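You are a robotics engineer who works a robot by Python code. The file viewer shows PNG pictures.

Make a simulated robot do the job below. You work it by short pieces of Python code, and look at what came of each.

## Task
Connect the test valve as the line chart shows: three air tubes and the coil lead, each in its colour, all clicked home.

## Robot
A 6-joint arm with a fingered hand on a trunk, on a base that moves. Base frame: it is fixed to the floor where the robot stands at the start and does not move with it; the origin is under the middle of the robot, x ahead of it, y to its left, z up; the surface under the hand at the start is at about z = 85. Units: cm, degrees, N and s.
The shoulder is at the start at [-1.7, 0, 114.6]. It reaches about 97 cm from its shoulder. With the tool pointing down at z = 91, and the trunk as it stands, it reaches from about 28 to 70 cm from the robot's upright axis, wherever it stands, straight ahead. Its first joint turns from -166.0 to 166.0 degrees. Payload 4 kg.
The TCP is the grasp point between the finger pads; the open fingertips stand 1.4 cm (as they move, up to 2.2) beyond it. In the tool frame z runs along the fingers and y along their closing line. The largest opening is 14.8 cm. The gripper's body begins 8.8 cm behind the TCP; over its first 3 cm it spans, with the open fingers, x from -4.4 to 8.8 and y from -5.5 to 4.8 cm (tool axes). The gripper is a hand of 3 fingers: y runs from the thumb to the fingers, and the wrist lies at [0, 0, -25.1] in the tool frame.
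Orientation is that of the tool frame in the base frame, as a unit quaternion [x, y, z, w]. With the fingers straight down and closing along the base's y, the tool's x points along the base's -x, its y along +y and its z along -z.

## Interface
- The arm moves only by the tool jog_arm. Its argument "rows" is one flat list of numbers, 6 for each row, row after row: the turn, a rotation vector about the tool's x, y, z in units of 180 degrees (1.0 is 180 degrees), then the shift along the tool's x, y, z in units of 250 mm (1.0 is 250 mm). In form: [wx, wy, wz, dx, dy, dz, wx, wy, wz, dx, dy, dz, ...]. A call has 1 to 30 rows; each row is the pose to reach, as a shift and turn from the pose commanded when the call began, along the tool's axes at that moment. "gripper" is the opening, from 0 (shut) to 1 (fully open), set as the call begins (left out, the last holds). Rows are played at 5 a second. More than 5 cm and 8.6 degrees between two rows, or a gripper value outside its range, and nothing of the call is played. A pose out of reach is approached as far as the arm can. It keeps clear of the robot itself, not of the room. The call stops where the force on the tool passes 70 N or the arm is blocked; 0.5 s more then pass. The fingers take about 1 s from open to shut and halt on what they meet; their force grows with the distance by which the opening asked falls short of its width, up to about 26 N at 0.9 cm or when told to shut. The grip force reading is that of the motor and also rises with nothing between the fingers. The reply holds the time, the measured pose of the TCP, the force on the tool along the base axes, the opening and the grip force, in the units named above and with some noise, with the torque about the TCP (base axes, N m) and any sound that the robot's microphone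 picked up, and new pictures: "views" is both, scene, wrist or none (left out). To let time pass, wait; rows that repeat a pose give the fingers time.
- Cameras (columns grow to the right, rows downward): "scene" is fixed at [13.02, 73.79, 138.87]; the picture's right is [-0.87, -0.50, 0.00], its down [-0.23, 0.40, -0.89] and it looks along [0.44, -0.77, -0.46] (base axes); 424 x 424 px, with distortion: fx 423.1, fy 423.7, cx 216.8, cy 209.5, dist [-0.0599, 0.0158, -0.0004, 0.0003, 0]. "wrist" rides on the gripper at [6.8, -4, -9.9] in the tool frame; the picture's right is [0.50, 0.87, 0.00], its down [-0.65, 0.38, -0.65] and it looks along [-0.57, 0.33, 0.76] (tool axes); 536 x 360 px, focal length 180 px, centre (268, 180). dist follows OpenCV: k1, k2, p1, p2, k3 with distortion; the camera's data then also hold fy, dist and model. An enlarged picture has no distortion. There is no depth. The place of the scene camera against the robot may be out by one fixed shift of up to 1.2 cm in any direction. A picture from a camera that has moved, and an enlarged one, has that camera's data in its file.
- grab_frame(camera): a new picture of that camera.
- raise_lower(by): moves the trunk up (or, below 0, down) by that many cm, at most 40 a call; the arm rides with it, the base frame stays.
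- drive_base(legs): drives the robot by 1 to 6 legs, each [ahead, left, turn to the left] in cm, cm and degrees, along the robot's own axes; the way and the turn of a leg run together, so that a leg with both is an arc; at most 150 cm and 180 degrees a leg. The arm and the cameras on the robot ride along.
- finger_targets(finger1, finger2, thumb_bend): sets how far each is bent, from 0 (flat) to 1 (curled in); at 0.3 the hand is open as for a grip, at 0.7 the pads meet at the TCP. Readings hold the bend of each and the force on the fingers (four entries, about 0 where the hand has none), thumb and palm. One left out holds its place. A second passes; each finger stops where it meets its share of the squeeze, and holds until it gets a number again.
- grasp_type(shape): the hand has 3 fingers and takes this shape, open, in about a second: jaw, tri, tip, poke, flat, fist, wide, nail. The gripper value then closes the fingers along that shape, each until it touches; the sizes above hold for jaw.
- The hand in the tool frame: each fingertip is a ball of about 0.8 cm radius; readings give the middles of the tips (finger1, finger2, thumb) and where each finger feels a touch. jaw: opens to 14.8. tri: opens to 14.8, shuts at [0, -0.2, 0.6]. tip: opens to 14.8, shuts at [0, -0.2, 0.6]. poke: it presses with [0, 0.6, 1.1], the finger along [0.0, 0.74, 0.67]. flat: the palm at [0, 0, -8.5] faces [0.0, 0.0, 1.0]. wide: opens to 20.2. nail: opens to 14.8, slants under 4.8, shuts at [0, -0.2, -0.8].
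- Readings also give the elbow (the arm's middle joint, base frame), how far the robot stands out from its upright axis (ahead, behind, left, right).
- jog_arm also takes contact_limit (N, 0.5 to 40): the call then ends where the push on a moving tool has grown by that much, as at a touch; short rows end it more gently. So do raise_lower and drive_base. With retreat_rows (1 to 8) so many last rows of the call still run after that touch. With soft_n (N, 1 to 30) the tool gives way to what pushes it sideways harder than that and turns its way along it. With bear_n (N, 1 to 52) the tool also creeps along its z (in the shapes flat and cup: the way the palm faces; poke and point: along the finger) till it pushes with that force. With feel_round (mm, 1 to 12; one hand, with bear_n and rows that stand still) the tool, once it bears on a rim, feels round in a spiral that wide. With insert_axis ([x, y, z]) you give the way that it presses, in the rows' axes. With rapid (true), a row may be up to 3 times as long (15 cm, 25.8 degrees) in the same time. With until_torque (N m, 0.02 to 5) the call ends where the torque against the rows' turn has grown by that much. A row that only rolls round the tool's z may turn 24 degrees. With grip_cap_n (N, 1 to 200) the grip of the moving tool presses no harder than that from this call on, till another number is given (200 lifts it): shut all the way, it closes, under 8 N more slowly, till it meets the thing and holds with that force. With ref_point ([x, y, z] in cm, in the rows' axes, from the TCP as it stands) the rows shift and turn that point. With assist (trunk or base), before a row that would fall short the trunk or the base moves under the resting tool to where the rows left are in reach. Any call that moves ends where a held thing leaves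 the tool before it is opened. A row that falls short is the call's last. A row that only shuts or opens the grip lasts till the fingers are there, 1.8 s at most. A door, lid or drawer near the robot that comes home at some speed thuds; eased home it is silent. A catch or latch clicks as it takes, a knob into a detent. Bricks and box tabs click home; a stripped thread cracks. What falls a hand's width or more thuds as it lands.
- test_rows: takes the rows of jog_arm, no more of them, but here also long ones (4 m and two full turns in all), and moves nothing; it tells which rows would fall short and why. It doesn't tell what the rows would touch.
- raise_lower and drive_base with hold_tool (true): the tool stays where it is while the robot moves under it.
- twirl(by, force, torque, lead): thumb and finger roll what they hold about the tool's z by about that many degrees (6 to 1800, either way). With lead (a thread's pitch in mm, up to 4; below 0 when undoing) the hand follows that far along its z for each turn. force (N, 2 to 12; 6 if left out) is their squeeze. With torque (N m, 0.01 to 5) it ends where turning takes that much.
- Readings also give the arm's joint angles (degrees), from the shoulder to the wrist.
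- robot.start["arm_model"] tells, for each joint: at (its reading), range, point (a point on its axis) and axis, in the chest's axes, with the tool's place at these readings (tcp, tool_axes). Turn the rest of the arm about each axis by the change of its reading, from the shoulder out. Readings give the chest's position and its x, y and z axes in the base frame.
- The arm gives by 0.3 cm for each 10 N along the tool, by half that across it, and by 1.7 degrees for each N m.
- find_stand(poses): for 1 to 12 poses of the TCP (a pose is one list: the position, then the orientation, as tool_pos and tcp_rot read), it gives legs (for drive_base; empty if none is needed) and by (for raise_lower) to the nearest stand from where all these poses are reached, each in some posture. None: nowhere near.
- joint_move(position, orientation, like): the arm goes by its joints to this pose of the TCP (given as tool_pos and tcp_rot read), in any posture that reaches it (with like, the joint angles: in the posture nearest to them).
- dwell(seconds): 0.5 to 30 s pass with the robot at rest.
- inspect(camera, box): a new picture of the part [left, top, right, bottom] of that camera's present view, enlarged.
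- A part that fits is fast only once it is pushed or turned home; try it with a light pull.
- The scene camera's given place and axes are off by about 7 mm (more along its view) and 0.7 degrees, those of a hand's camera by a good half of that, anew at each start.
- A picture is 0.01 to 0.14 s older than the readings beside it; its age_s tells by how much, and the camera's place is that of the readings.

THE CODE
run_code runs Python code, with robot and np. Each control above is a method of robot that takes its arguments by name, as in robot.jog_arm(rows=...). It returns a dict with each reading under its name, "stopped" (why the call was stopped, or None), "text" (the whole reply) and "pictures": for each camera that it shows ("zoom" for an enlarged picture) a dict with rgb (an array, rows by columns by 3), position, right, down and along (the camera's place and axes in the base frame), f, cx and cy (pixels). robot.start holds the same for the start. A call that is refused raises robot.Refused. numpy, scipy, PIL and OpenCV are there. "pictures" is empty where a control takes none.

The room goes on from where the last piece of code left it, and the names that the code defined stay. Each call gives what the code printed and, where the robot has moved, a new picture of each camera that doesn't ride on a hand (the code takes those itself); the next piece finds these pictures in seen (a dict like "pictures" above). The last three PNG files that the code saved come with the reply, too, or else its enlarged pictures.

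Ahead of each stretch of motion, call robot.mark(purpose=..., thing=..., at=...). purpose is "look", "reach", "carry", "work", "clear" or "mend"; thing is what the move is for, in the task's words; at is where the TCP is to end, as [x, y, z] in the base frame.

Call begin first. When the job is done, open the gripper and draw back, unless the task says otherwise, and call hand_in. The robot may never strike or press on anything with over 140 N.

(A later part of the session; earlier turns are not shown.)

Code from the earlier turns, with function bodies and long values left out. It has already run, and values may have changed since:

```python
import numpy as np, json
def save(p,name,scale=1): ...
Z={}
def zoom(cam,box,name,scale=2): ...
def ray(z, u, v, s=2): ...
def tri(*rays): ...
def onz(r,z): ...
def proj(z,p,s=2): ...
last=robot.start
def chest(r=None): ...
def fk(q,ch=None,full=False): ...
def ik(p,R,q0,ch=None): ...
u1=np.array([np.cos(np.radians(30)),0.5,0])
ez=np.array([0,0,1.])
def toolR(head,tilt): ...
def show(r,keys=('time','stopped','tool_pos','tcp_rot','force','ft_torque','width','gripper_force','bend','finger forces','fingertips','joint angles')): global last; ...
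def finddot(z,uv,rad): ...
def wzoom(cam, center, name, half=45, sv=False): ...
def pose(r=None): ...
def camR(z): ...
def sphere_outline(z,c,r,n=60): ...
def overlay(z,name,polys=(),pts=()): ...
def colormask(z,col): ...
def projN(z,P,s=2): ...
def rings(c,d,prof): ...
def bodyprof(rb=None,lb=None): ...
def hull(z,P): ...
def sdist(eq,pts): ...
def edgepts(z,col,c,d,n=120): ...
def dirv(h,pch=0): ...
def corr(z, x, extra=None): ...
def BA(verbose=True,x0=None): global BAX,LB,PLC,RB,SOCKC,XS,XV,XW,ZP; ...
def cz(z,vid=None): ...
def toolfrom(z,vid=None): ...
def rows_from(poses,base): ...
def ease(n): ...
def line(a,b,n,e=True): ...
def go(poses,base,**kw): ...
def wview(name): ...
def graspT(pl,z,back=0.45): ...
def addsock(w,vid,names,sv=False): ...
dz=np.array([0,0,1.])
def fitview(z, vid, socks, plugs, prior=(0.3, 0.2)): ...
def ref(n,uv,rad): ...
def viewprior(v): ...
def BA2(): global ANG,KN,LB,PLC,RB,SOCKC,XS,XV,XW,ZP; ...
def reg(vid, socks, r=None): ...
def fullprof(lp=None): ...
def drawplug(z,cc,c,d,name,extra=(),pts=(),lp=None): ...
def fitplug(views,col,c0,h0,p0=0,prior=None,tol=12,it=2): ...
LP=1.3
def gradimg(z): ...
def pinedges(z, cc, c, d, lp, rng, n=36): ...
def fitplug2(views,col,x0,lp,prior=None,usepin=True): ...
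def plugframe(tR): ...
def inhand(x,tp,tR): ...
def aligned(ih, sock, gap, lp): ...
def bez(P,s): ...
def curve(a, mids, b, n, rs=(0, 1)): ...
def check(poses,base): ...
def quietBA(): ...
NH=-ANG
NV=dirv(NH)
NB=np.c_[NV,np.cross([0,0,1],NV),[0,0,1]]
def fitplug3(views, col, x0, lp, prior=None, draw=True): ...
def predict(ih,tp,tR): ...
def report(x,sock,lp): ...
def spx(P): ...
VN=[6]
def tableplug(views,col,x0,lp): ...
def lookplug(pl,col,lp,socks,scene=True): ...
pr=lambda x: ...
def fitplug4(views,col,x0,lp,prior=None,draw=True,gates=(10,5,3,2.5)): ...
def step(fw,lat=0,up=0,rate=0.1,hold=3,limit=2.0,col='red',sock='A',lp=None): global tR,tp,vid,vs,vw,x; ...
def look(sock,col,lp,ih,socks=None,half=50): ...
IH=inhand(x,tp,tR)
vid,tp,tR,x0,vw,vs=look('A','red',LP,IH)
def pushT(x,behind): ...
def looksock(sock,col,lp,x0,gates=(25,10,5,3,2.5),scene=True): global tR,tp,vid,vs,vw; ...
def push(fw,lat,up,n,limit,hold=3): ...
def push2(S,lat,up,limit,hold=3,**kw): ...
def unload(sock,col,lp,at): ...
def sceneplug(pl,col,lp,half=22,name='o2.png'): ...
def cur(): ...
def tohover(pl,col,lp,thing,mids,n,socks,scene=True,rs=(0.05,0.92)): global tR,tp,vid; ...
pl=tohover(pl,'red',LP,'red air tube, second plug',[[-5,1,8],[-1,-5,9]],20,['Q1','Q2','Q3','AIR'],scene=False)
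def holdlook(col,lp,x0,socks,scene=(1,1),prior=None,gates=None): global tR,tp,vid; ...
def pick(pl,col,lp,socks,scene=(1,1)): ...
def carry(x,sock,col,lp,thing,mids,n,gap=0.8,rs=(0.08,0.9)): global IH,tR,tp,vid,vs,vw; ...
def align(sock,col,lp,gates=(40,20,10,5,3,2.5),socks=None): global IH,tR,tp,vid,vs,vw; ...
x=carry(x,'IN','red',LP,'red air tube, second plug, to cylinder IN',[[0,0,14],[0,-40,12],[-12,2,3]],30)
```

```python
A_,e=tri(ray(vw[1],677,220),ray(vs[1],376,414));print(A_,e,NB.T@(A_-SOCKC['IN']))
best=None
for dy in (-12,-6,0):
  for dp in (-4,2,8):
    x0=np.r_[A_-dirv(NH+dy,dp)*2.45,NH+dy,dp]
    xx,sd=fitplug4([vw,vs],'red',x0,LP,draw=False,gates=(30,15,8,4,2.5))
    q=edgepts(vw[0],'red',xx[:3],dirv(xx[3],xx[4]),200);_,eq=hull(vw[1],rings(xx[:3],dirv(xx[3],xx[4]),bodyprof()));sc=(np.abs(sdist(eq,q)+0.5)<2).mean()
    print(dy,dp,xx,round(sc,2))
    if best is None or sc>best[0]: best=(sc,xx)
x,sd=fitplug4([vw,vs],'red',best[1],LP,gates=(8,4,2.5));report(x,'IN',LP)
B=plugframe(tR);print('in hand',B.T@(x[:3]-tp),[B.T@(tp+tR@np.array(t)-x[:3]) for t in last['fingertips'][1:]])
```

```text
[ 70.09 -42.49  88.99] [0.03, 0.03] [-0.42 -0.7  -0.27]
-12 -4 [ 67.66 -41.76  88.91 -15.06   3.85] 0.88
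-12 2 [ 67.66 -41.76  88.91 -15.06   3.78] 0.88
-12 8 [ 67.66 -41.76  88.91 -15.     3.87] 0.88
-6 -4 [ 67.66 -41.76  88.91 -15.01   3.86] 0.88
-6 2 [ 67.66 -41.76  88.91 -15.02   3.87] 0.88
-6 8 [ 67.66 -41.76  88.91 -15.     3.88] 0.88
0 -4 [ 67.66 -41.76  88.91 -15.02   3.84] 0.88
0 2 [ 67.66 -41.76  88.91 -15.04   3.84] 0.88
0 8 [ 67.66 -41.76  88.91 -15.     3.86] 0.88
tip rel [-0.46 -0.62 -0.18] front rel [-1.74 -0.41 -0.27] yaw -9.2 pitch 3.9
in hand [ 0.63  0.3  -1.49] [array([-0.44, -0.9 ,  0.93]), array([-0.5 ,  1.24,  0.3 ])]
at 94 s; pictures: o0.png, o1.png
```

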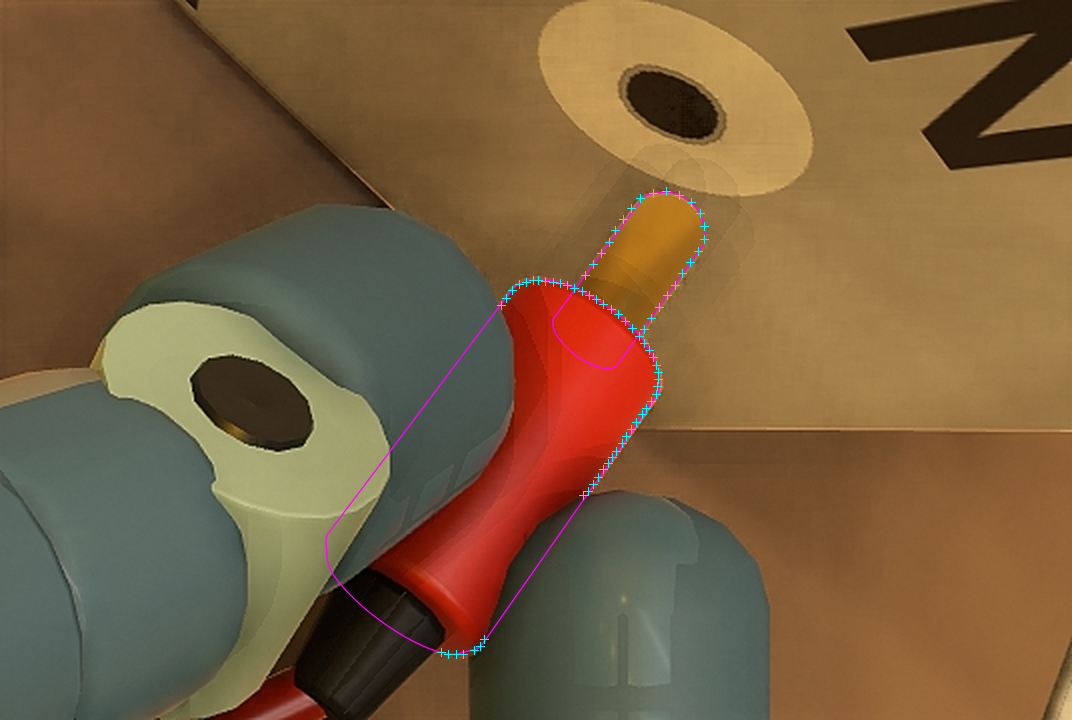

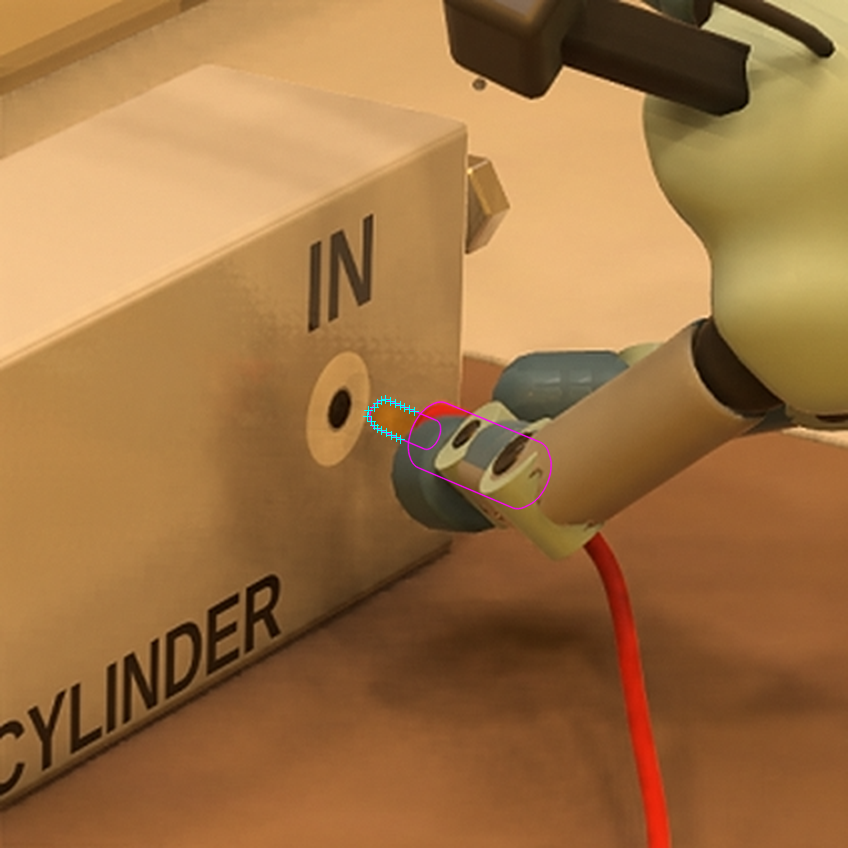

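```python
robot.mark(purpose='mend',thing='red air tube, second plug: grip anew',at=[float(v) for v in tp-NV*1.5-dz*3.2])
hh=x[2]-ZP
P=[(tp-NV*b-dz*h,tR) for b,h in ((0.5,0.4),(1.1,1.2),(1.45,2.0),(1.5,2.55))]+[(tp-NV*1.5-dz*h,tR) for h in np.arange(hh-0.35,hh+0.35,0.1)]
r=go(P,(tp,tR),contact_limit=2.0)
r=robot.finger_targets(finger2=0.65,thumb_bend=0.63);show(r)
pl=np.r_[(x[:3]-NV*1.5)[:2],x[3]]
vid,tp,tR,pl=lookplug(pl,'red',LP,['IN','OUT'],scene=False)
```

```text
{'time': 97.0, 'stopped': "stopped in row 9: the force on the tool changed by as much as was asked; the commanded pose now lies on the row's line, as far along as the tool got", 'tool_pos': [65.52, -41.66, 87.49], 'tcp_rot': [0.886, 0.094, 0.415, 0.186], 'force': [0.7, -0.4, 1.4], 'ft_torque': [0.01, 0.01, 0.01], 'width': 10.5, 'gripper_force': 0.1, 'bend': [0.03, 0.73, 0.67], 'finger forces': [0.1, 0.1, 0.1, 0.1, 0.0, 0.0], 'fingertips': [[9.55, 5.64, -1.22], [-0.29, -0.1, 0.2], [0.0, -1.35, 0.58]], 'joint angles': [35.8, 59.6, 0.0, 77.8, -46.8, -22.8, 96.7]}
extra {"joints allow a turn about the tool's z of": [70.0, -270.0], 'stopped in row 9': "the force on the tool changed by as much as was asked; the commanded pose now lies on the row's line, as far along as the tool got"}
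{'time': 98.2, 'stopped': None, 'tool_pos': [65.53, -41.67, 87.47], 'tcp_rot': [0.886, 0.094, 0.415, 0.186], 'force': [0.0, 0.3, 0.6], 'ft_torque': [0.01, 0.01, 0.0], 'width': 10.92, 'gripper_force': 0.0, 'bend': [0.03, 0.64, 0.64], 'finger forces': [0.0, 0.0, 0.0, 0.1, 0.0, 0.0], 'fingertips': [[9.55, 5.64, -1.22], [-1.61, 0.91, 0.59], [0.03, -2.14, 0.65]], 'joint angles': [35.8, 59.7, 0.0, 77.8, -46.8, -22.7, 96.7]}
extra {'mean force': [-0.05, 0.04, 0.65]}
view w42 ['IN'] [ 0.11  0.04 -0.13 -0.01  0.01 -0.02] prior [ 0.17  0.04 -0.2  -0.02  0.03 -0.07] cost 1.5
plug [ 66.62 -42.1   85.73 -23.87   0.02] [0.01 0.01 0.01 0.18 0.1 ]
pinch rel [-1.19 -0.07  0.83] hand axes [[0.995, -0.103, 0.015], [0.103, 0.995, 0.004], [-0.016, -0.002, 1.0]]
at 98 s; pictures: scene, s.png, o0.png
```

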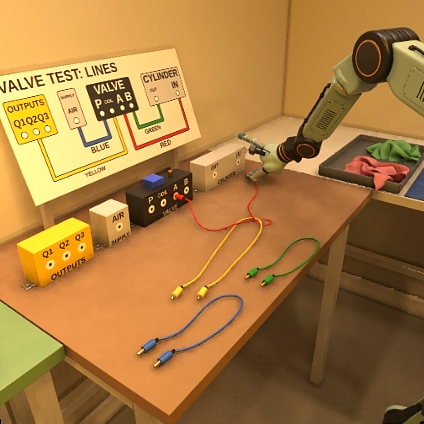

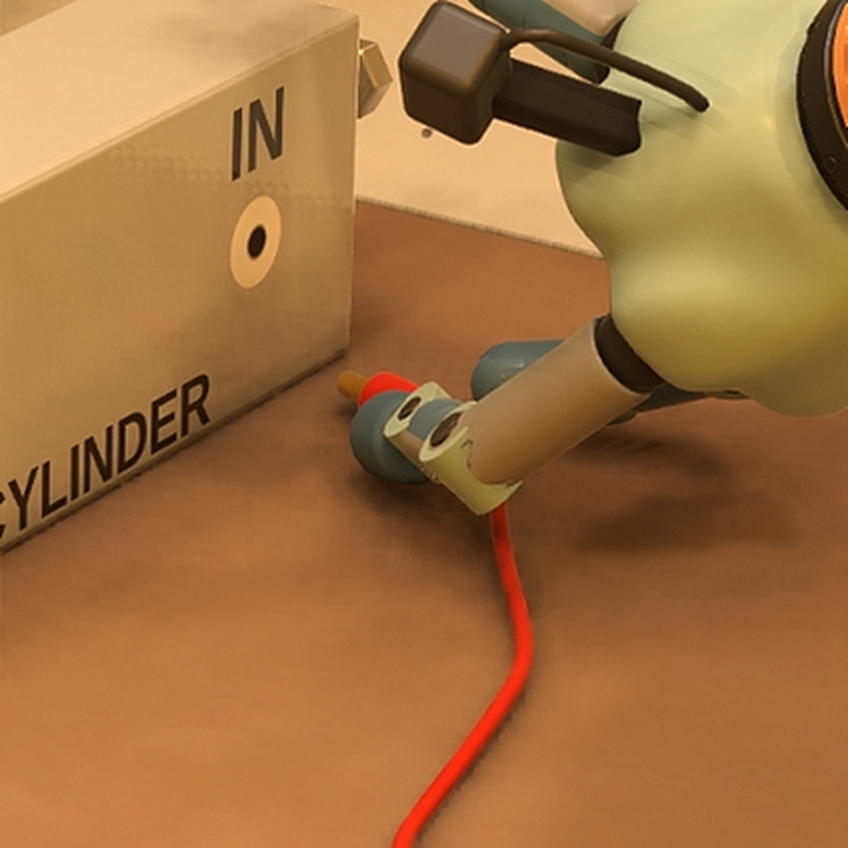

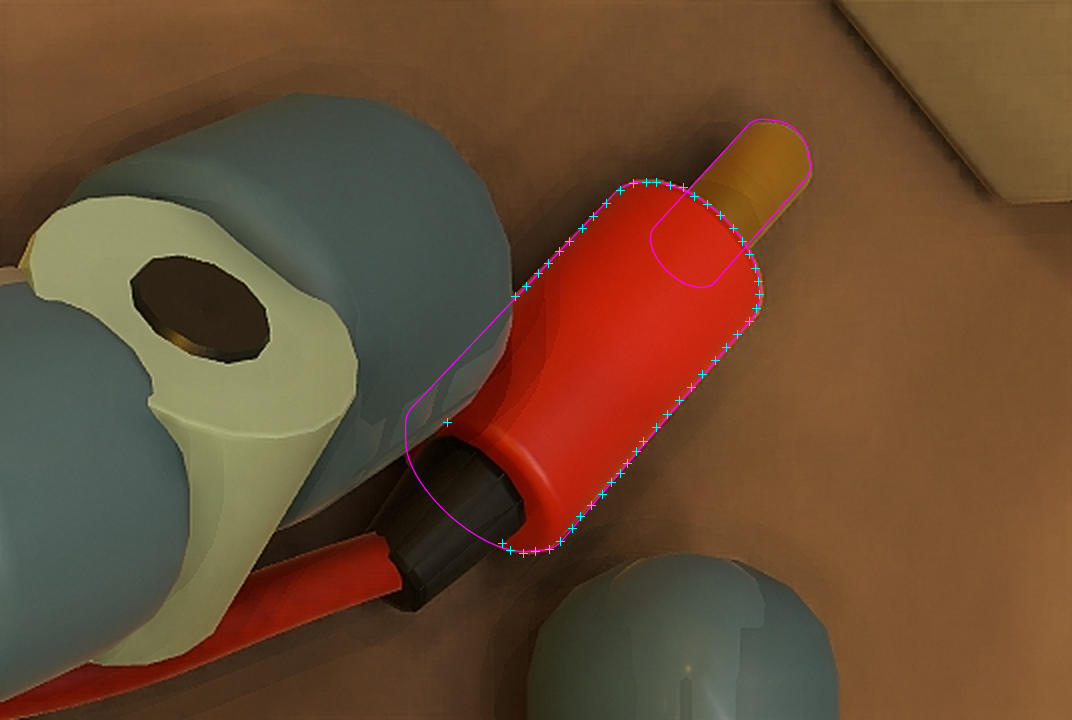

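```python
PINCH=-0.68*u1+0.6*ez
T=graspT(pl,ZP+1.45,back=0.3)
r=go(line((tp,tR),T,3,e=False),(tp,tR))
r=robot.finger_targets(finger2=0.675,thumb_bend=0.677);show(r)
def hoverlook(pl,col,lp,socks):
    global vid,tp,tR
    VN[0]+=1;vid='w%d'%VN[0];w=wview(vid);obs=reg(vid,socks)
    tp,tR=toolfrom(w,vid);c=np.r_[pl[:2],ZP]
    z=wzoom('wrist',proj(cz(w,vid),c+dirv(pl[2])*0.3,1),vid+'p');cc=cz(z,vid)
    x0=np.r_[c,pl[2],0]
    x,sd=fitplug4([(z,cc,1,1)],col,x0,lp,prior=lambda x:np.r_[(x[2]-ZP)/0.01,x[4]/0.1,(x[:2]-c[:2])/0.15,(x[3]-pl[2])/0.7],gates=(25,12,6,3,2.5));print('plug',x,sd)
    d=dirv(x[3]);B=np.c_[d,np.cross([0,0,1],d),[0,0,1]]
    print('pinch rel',B.T@(tp+tR@PINCH-x[:3]),'tips',[B.T@(tp+tR@np.array(t)-x[:3]) for t in last['fingertips'][1:]],'hand axes',(B.T@plugframe(tR)).round(3).tolist())
    return np.array([x[0],x[1],x[3]])
pl=hoverlook(pl,'red',LP,['IN','OUT'])
```

```text
{'time': 99.2, 'stopped': None, 'tool_pos': [66.19, -41.91, 87.85], 'tcp_rot': [0.885, 0.046, 0.413, 0.211], 'force': [0.4, 0.2, 0.1], 'ft_torque': [-0.02, -0.02, -0.01], 'width': 10.92, 'gripper_force': 0.0, 'bend': [0.03, 0.65, 0.64], 'finger forces': [0.0, 0.0, 0.0, 0.1, 0.1, 0.0], 'fingertips': [[9.55, 5.64, -1.22], [-1.49, 0.89, 0.66], [0.03, -2.14, 0.65]], 'joint angles': [33.7, 59.4, 0.0, 77.9, -29.6, -20.3, 85.5]}
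extra {"joints allow a turn about the tool's z of": [80.0, -260.0]}
{'time': 100.0, 'stopped': None, 'tool_pos': [66.16, -41.95, 87.85], 'tcp_rot': [0.885, 0.046, 0.413, 0.211], 'force': [0.0, 0.3, -0.3], 'ft_torque': [0.02, 0.0, 0.01], 'width': 10.53, 'gripper_force': 0.1, 'bend': [0.03, 0.67, 0.67], 'finger forces': [0.0, 0.1, 0.0, 0.1, 0.1, 0.0], 'fingertips': [[9.55, 5.64, -1.22], [-1.18, 0.71, 0.6], [-0.02, -1.32, 0.64]], 'joint angles': [33.7, 59.4, 0.0, 77.9, -29.5, -20.3, 85.3]}
extra {'mean force': [0.0, 0.11, 0.17]}
view w43 ['IN'] [ 0.08  0.   -0.08 -0.01 -0.03 -0.02] prior [-0.02  0.01 -0.26 -0.   -0.01 -0.07] cost 2.7
plug [ 66.62 -42.12  85.72 -24.08   0.02] [0.   0.01 0.01 0.1  0.09]
pinch rel [-0.29  0.    1.41] tips [array([-0.28, -1.2 ,  1.42]), array([-0.26,  1.13,  1.39])] hand axes [[1.0, -0.001, -0.005], [0.001, 1.0, 0.001], [0.005, -0.001, 1.0]]
at 100 s; pictures: scene, o0.png
```

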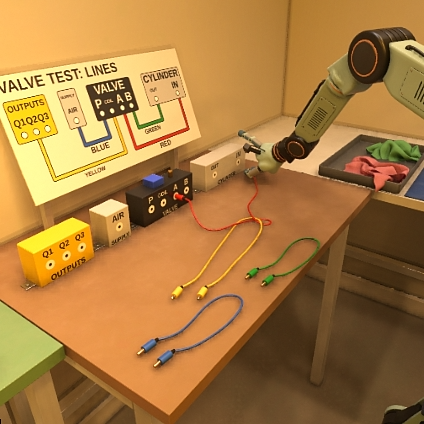

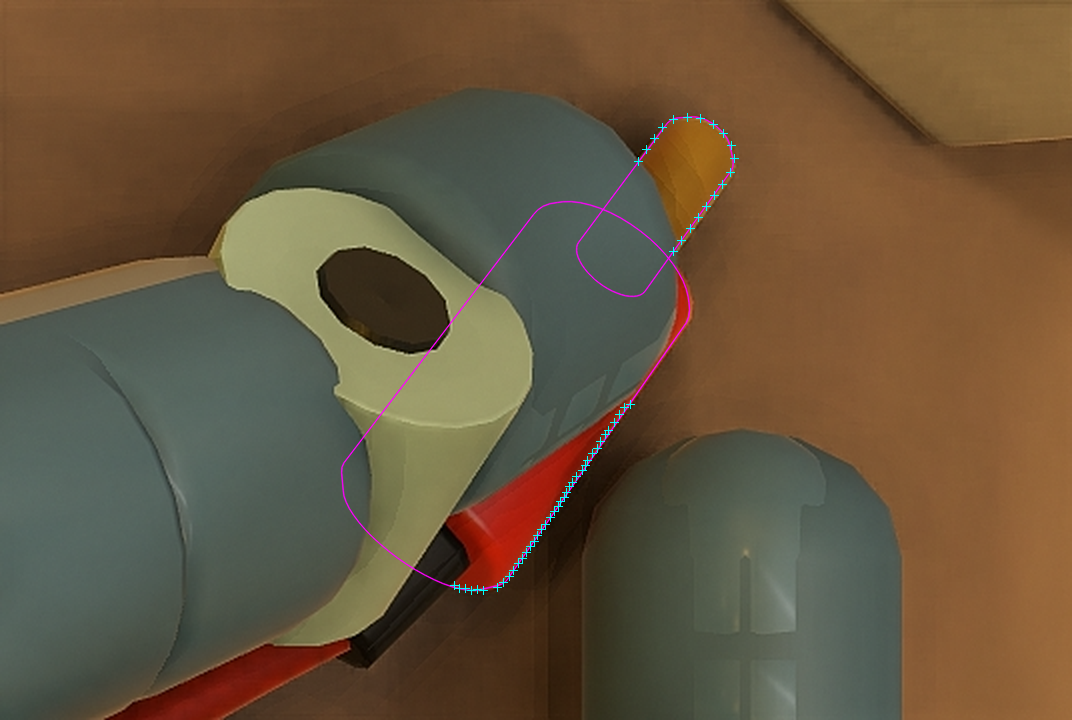

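```python
T=graspT(pl,ZP+0.28,back=0.3)
P=[(T[0]+dz*h,T[1]) for h in (0.85,0.6,0.4,0.22,0.06,-0.08,-0.2,-0.3)]
r=go(P+[P[-1]]*2,(tp,tR),contact_limit=13)
x=holdlook('red',LP,np.r_[pl[:2],ZP,pl[2],0],['IN','OUT'],scene=None,prior=lambda x:np.array([(x[2]-ZP)/0.08,x[4]/2]),gates=(40,20,10,5,3,2.5))
```

```text
{'time': 102.5, 'stopped': None, 'tool_pos': [66.23, -41.89, 86.88], 'tcp_rot': [0.886, 0.045, 0.413, 0.207], 'force': [0.0, 2.1, 5.0], 'ft_torque': [0.06, -0.03, 0.0], 'width': 10.52, 'gripper_force': 3.5, 'bend': [0.03, 0.67, 0.66], 'finger forces': [0.0, 2.5, 0.0, 0.0, 5.0, 0.0], 'fingertips': [[9.55, 5.64, -1.22], [-1.09, 0.77, 0.73], [-0.04, -1.43, 0.56]], 'joint angles': [33.7, 60.8, 0.0, 76.9, -29.7, -20.5, 85.7]}
extra {'mean force': [0.38, 1.25, 5.22], 'touch': [None, [-0.94, 0.14, 0.75], [-0.46, -1.12, 0.81]], "joints allow a turn about the tool's z of": [90.0, -260.0]}
view w44 ['IN'] [-0.05  0.04 -0.05  0.01 -0.   -0.01] prior [-0.08  0.03 -0.04  0.01 -0.02 -0.03] cost 0.3
plug [ 66.6  -41.99  85.8  -23.87  -0.44] sd [0.01 0.03 0.03 0.25 0.28]
in hand: centre [ 0.36  0.04 -1.08] yaw 0.1 pitch -0.4 tips rel [array([-0.08, -1.25,  0.2 ]), array([-0.33,  1.18,  0.14])]
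at 103 s; pictures: scene, s.png, o0.png
```

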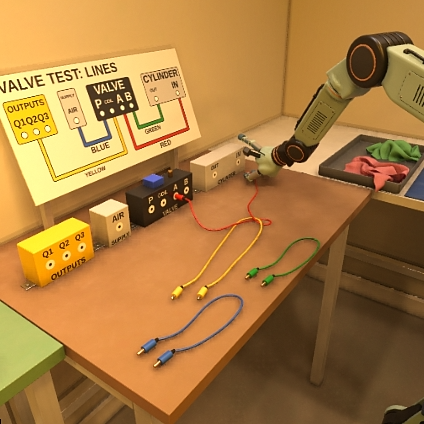

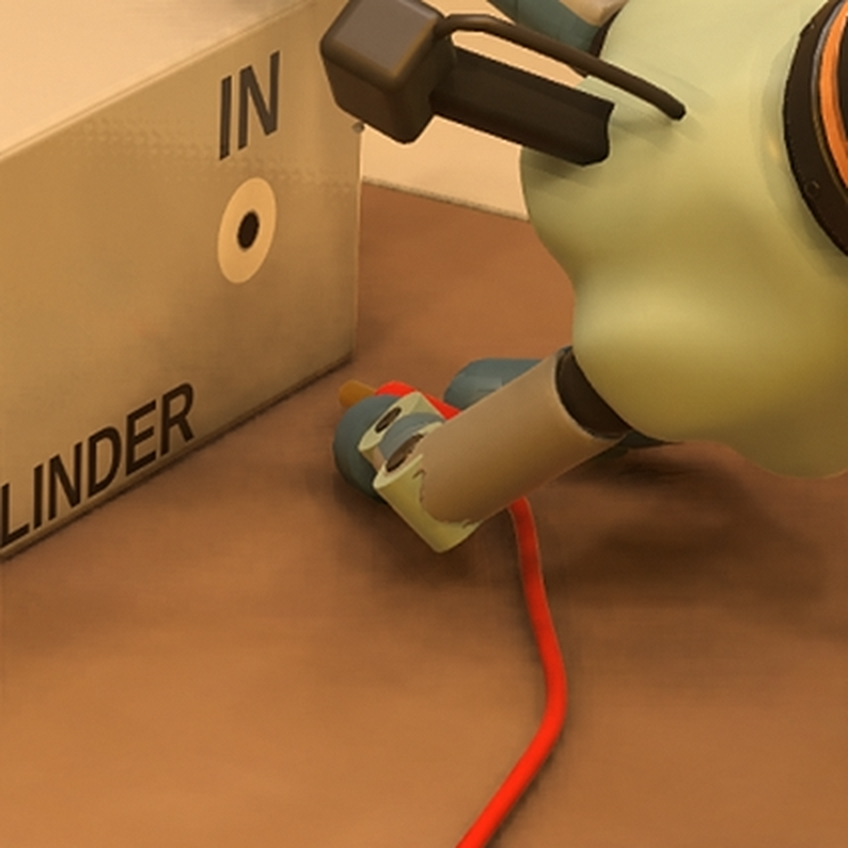

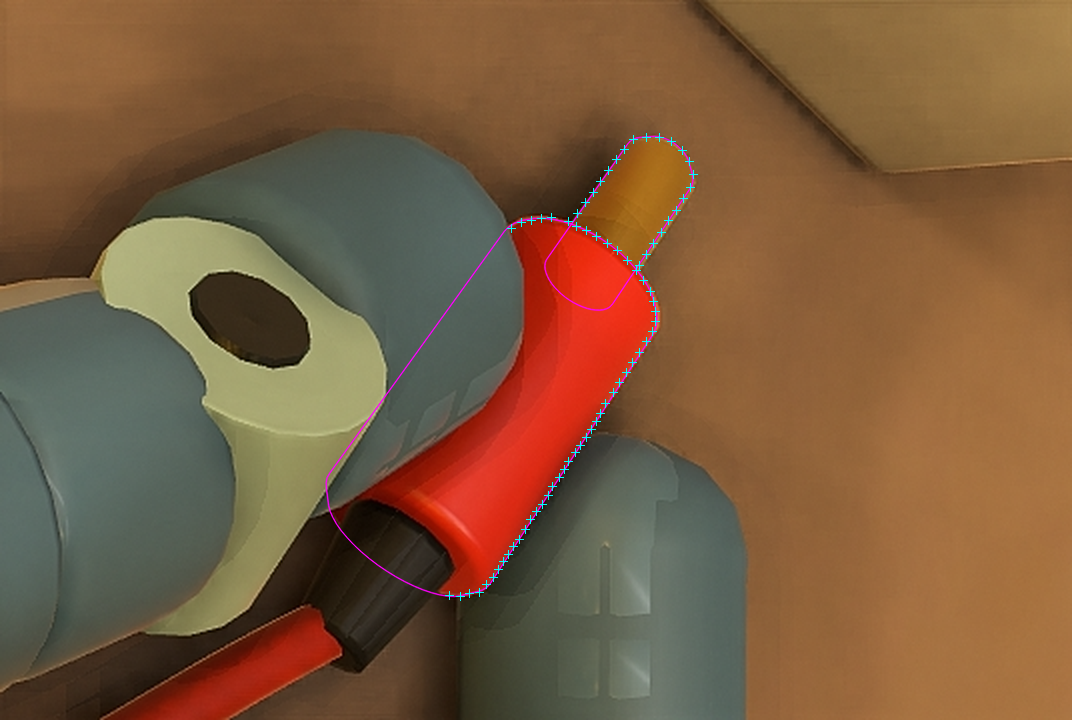

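```python
x=carry(x,'IN','red',LP,'red air tube, second plug, to cylinder IN',[[0,0,2.5],[-1.0,0,0.3]],7,gap=0.6,rs=(0.1,0.95))
```

```text
joints min [ 34.  59.   0.  71. -75. -30.  86.   0.] max [ 39.  60.   0.  78. -30. -21. 116.   0.] step [ 2.  1.  0.  2. 12.  3.  8.  0.]
every row is in reach
fingertips at the last pose, as now bent (base frame): [[72.4, -42.1, 99.9], [67.3, -42.8, 89.2], [67.3, -40.4, 89.2]]
path [[66.0, -42.0, 88.0], [66.0, -42.0, 90.0]]
{'time': 104.2, 'stopped': None, 'tool_pos': [67.16, -41.64, 90.05], 'tcp_rot': [0.866, 0.183, 0.442, 0.146], 'force': [-0.3, -0.4, 0.0], 'ft_torque': [0.0, -0.02, -0.03], 'width': 10.35, 'gripper_force': 2.6, 'bend': [0.03, 0.66, 0.67], 'finger forces': [0.0, 2.6, 0.1, 0.0, 2.8, 0.0], 'fingertips': [[9.55, 5.64, -1.22], [-1.32, 0.94, 0.49], [0.09, -1.17, 0.51]], 'joint angles': [38.7, 60.8, 0.0, 70.6, -74.4, -29.6, 115.8]}
extra {'touch': [None, [-1.09, 0.31, 0.7], [-0.52, -0.67, 0.62]], "joints allow a turn about the tool's z of": [50.0, -290.0]}
view w45 ['IN'] [ 0.14 -0.01 -0.1  -0.05 -0.01 -0.05] prior [ 0.18 -0.03 -0.2  -0.11 -0.01 -0.13] cost 2.0
predicted: tip rel [-0.6  -0.13 -0.18] front rel [-1.9  -0.12 -0.18] yaw -0.2 pitch 0.0
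wrist only: tip rel [-0.6  -0.62 -0.09] front rel [-1.89 -0.5  -0.19] yaw -5.6 pitch 4.7
both: tip rel [-0.59 -0.64 -0.11] front rel [-1.88 -0.51 -0.21] yaw -5.6 pitch 4.5
[0.01 0.01 0.02 0.2  0.28]
in hand [ 0.38 -0.23 -1.2 ] was [ 0.36  0.04 -1.08]
wrist socket dot off by cm [ 0. -0.]
scene socket dot off by cm [0.03 0.03]
at 105 s; pictures: scene, w.png, o0.png, o1.png
```

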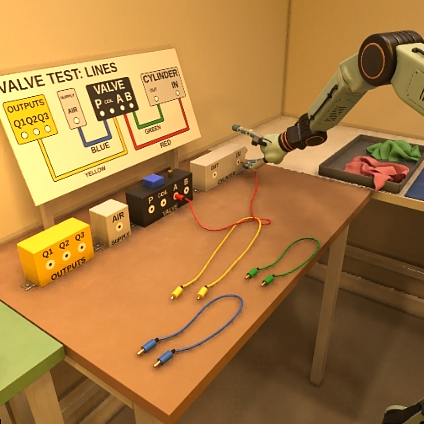

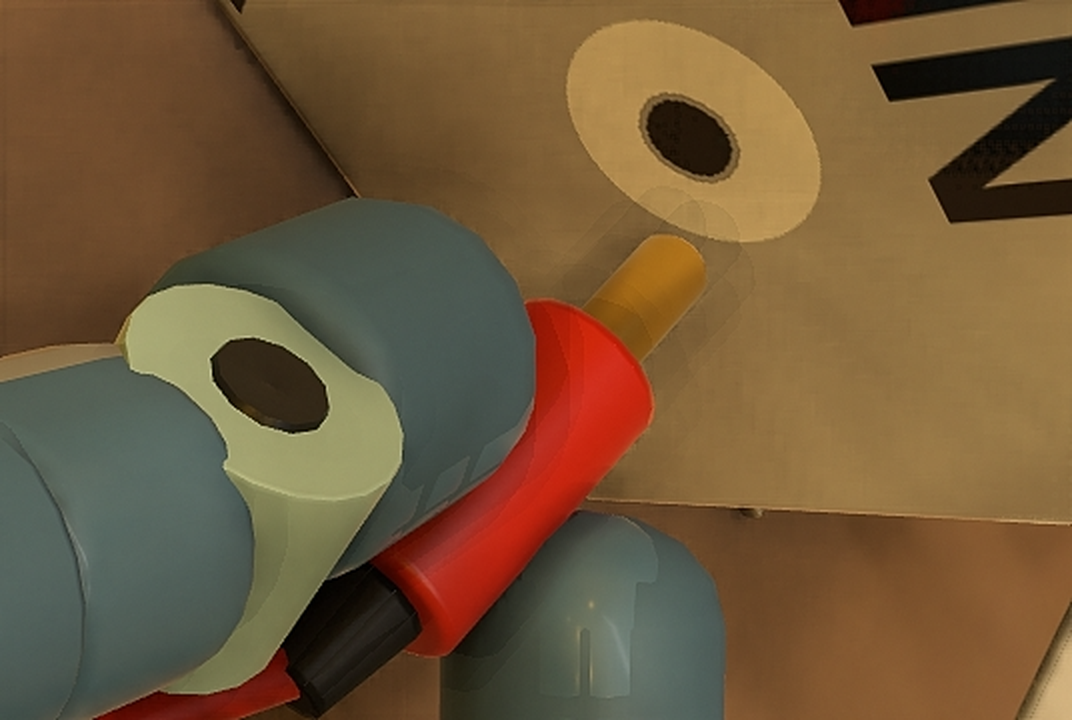

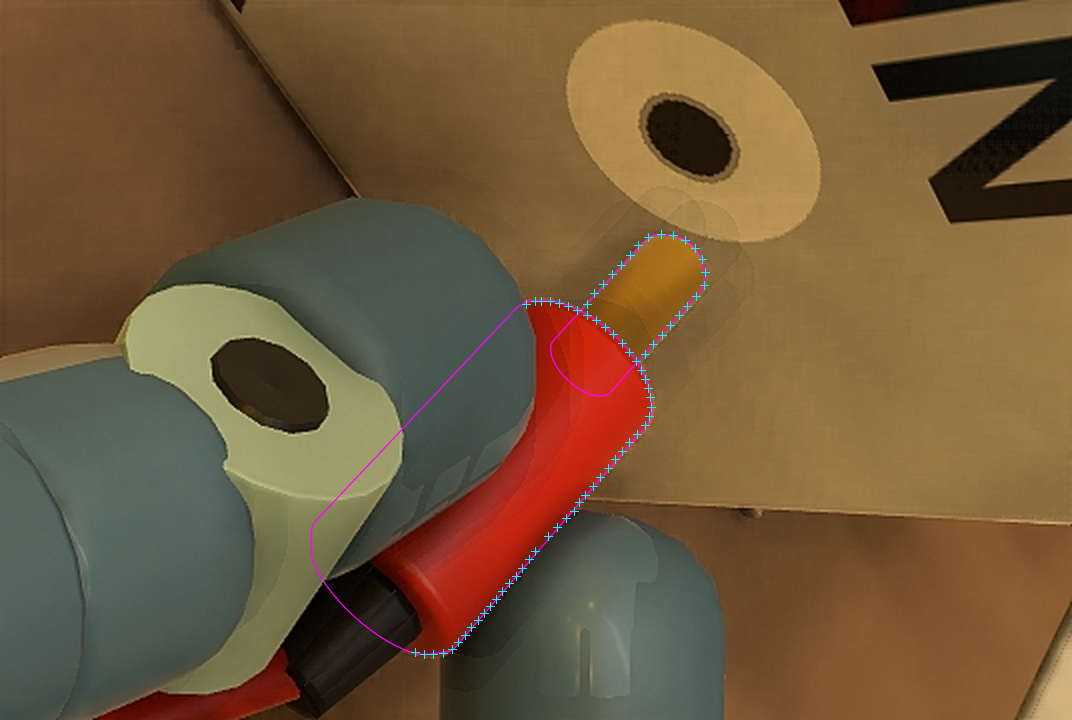

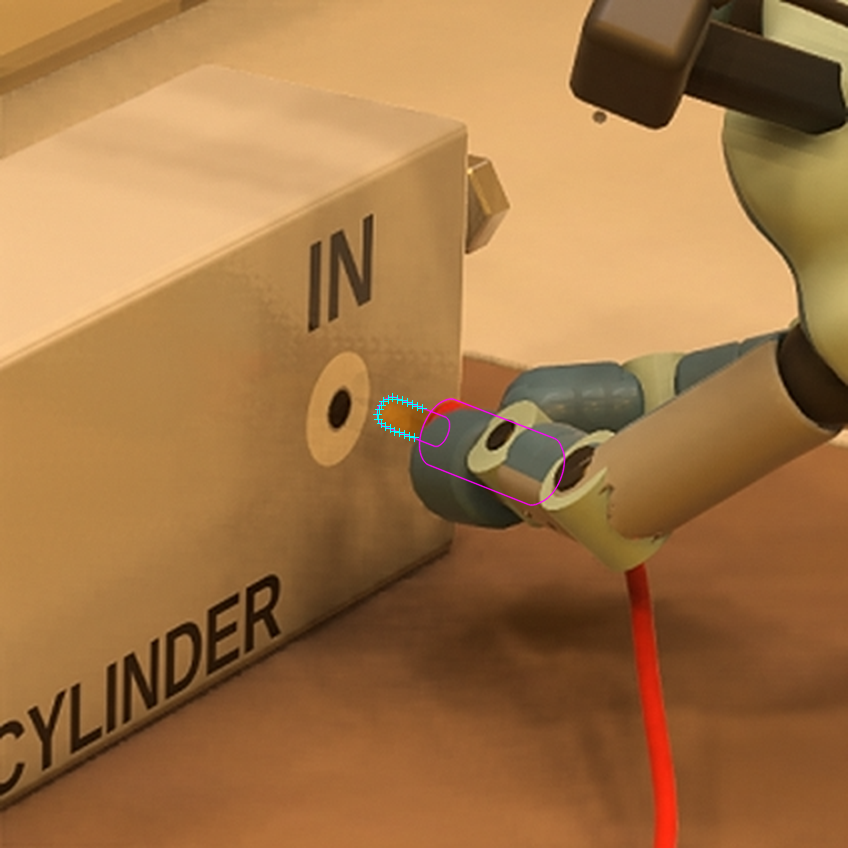

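```python
def realign(x,sock,col,lp,gap=0.3,n=3,up=0.0,socks=None):
    global IH
    IH=inhand(x,tp,tR);T=aligned(IH,sock,gap,lp);T=(T[0]+dz*up,T[1])
    r=go(line((tp,tR),T,n,e=False),(tp,tR))
    return align(sock,col,lp,socks=socks)
x=realign(x,'IN','red',LP,gap=0.4)
```

```text
{'time': 108.3, 'stopped': None, 'tool_pos': [67.34, -41.23, 90.3], 'tcp_rot': [0.874, 0.228, 0.414, 0.112], 'force': [-0.2, 0.4, 0.3], 'ft_torque': [-0.01, 0.0, 0.02], 'width': 10.48, 'gripper_force': 0.0, 'bend': [0.03, 0.67, 0.68], 'finger forces': [0.0, 0.0, 0.0, 0.1, 0.1, 0.1], 'fingertips': [[9.55, 5.64, -1.22], [-1.2, 0.71, 0.57], [0.01, -1.38, 0.55]], 'joint angles': [39.3, 61.9, 0.0, 64.2, -96.0, -32.0, 133.7]}
extra {"joints allow a turn about the tool's z of": [40.0, -300.0]}
view w46 ['IN'] [ 0.17  0.1  -0.08 -0.02 -0.03 -0.05] prior [ 0.13  0.11 -0.2  -0.05 -0.02 -0.16] cost 2.8
predicted: tip rel [-0.43  0.05 -0.06] front rel [-1.73  0.05 -0.06] yaw -0.0 pitch -0.2
no body edges wrist
wrist only: tip rel [-3.22  2.22  3.16] front rel [-4.44  1.99  3.57] yaw 10.6 pitch -18.3
no body edges wrist
no body edges scene
both: tip rel [-3.25  2.24  3.18] front rel [-4.47  2.14  3.62] yaw 4.4 pitch -19.9
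[ 0.24  0.57  0.18 12.4   9.24]
in hand [-2.37  2.02  2.68] was [ 0.38 -0.23 -1.2 ]
wrist socket dot off by cm [-0. -0.]
scene socket dot off by cm [0.03 0.03]
at 108 s; pictures: scene, w.png, o0.png, o1.png
```

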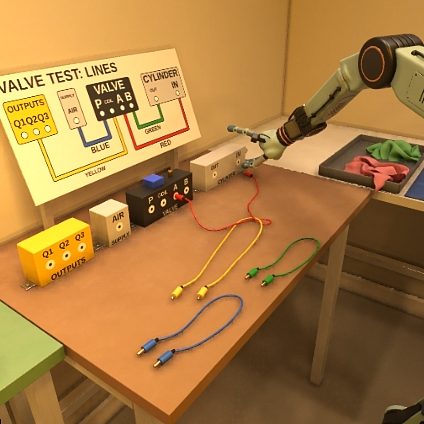

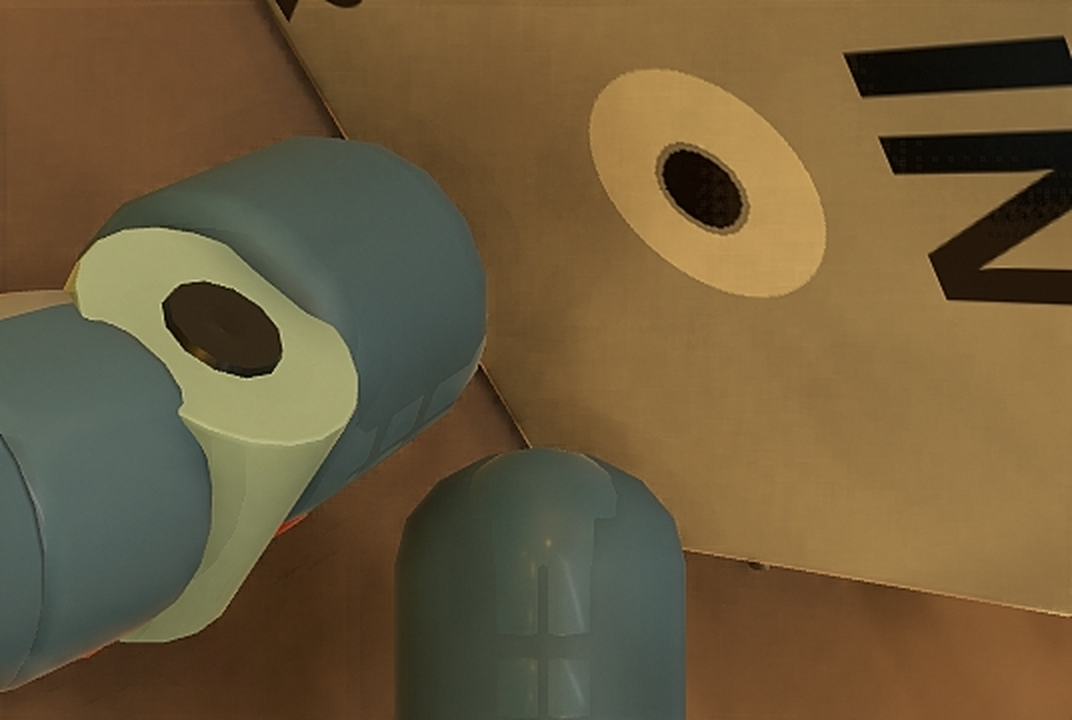

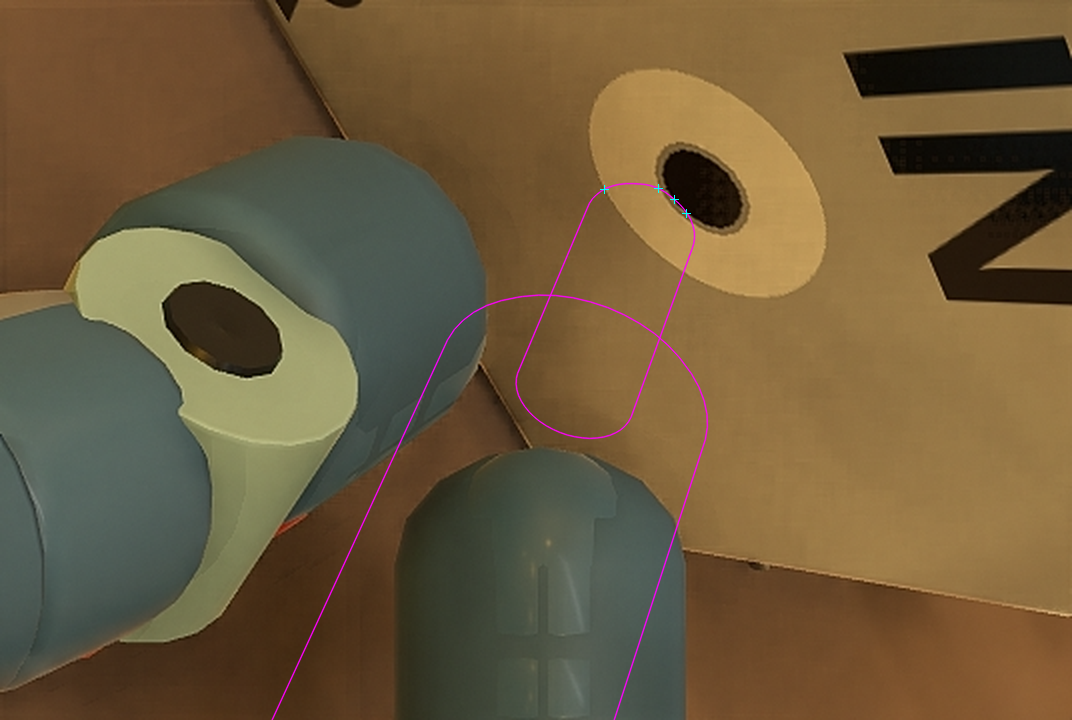

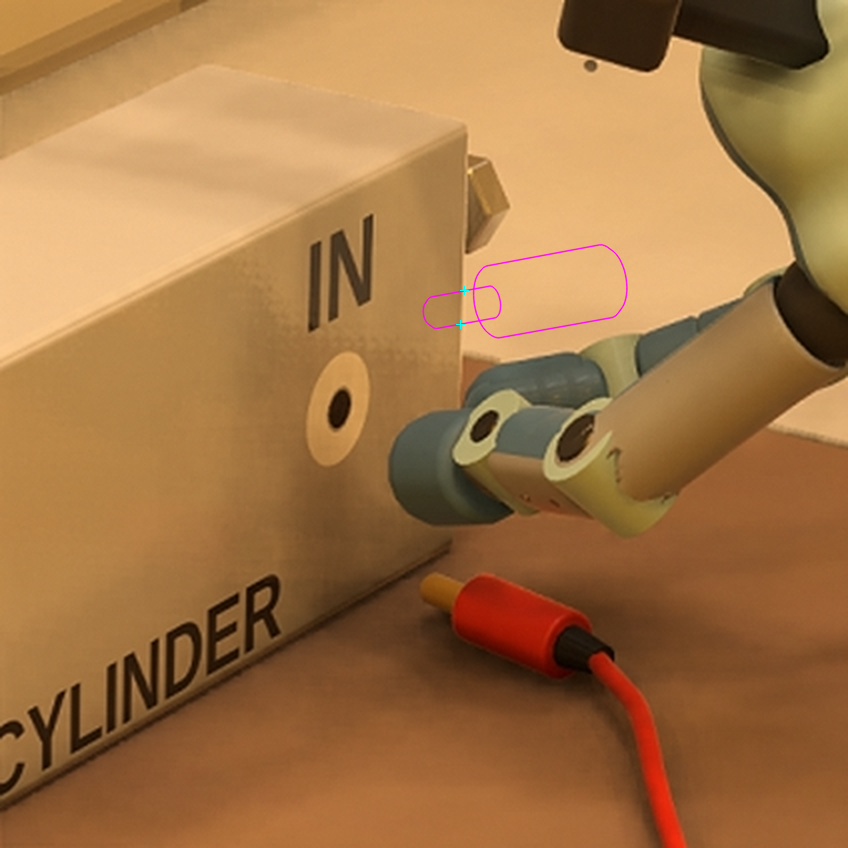

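```python
zs=vs[0];c0=onz(ray(cz(zs),521,623),ZP);print(c0)
pl=sceneplug(np.r_[c0[:2],-15],'red',LP,half=18,name='o2.png')
tp,tR=toolfrom(Z[vid],vid)
PINCH=-0.72*u1+0.6*ez
T=graspT(pl,ZP+0.3+1.9,back=0.55)
robot.mark(purpose='mend',thing='red air tube, second plug: grip anew',at=[float(v) for v in T[0]-dz*1.9])
M=(T[0]-NV*2.8+dz*1.8,T[1])
r=go(line((tp,tR),M,4,e=False),(tp,tR))
r=go([M,M]+line(M,T,5),M,gripper=0.135,grip_cap_n=8)
pl=hoverlook(pl,'red',LP,['IN','OUT'])
zs=wzoom('scene',spx(np.r_[pl[:2],ZP+2]),'s',half=32,sv=True)
```

```text
[ 66.82 -41.99  85.72]
red [ 66.75 -41.87  85.72 -19.83   0.01] [0.01 0.02 0.01 0.5  0.1 ]
{'time': 109.6, 'stopped': None, 'tool_pos': [63.45, -41.37, 90.52], 'tcp_rot': [0.883, 0.08, 0.419, 0.196], 'force': [0.2, -0.7, -0.2], 'ft_torque': [-0.01, -0.02, -0.02], 'width': 10.48, 'gripper_force': 0.0, 'bend': [0.03, 0.67, 0.68], 'finger forces': [0.0, 0.0, 0.1, 0.1, 0.0, 0.2], 'fingertips': [[9.55, 5.64, -1.22], [-1.2, 0.71, 0.57], [0.01, -1.38, 0.55]], 'joint angles': [36.4, 53.9, 0.0, 85.3, -40.5, -24.4, 91.2]}
extra {"joints allow a turn about the tool's z of": [80.0, -260.0]}
{'time': 113.1, 'stopped': None, 'tool_pos': [66.24, -41.63, 88.86], 'tcp_rot': [0.883, 0.08, 0.419, 0.196], 'force': [0.0, -0.3, -0.6], 'ft_torque': [-0.03, -0.03, -0.01], 'width': 1.96, 'gripper_force': 0.1, 'bend': [0.64, 0.65, 0.65], 'finger forces': [0.1, 0.1, 0.0, 0.0, 0.0, 0.0], 'fingertips': [[1.62, 0.9, 0.59], [-1.55, 0.9, 0.56], [-0.01, -1.82, 0.7]], 'joint angles': [35.0, 58.6, 0.0, 77.9, -42.0, -21.6, 94.1]}
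extra {"joints allow a turn about the tool's z of": [80.0, -260.0]}
view w47 ['IN'] [ 0.08 -0.   -0.1  -0.01  0.01 -0.03] prior [ 0.11 -0.01 -0.17 -0.02  0.02 -0.07] cost 0.9
plug [ 66.78 -41.97  85.72 -20.36   0.03] [0.   0.01 0.01 0.12 0.1 ]
pinch rel [-0.58  0.11  2.28] tips [array([-0.69, -1.44,  2.16]), array([-0.63,  1.68,  2.05])] hand axes [[1.0, -0.011, -0.002], [0.011, 1.0, 0.003], [0.002, -0.003, 1.0]]
at 113 s; pictures: scene, o2.png, o0.png, s.png
```

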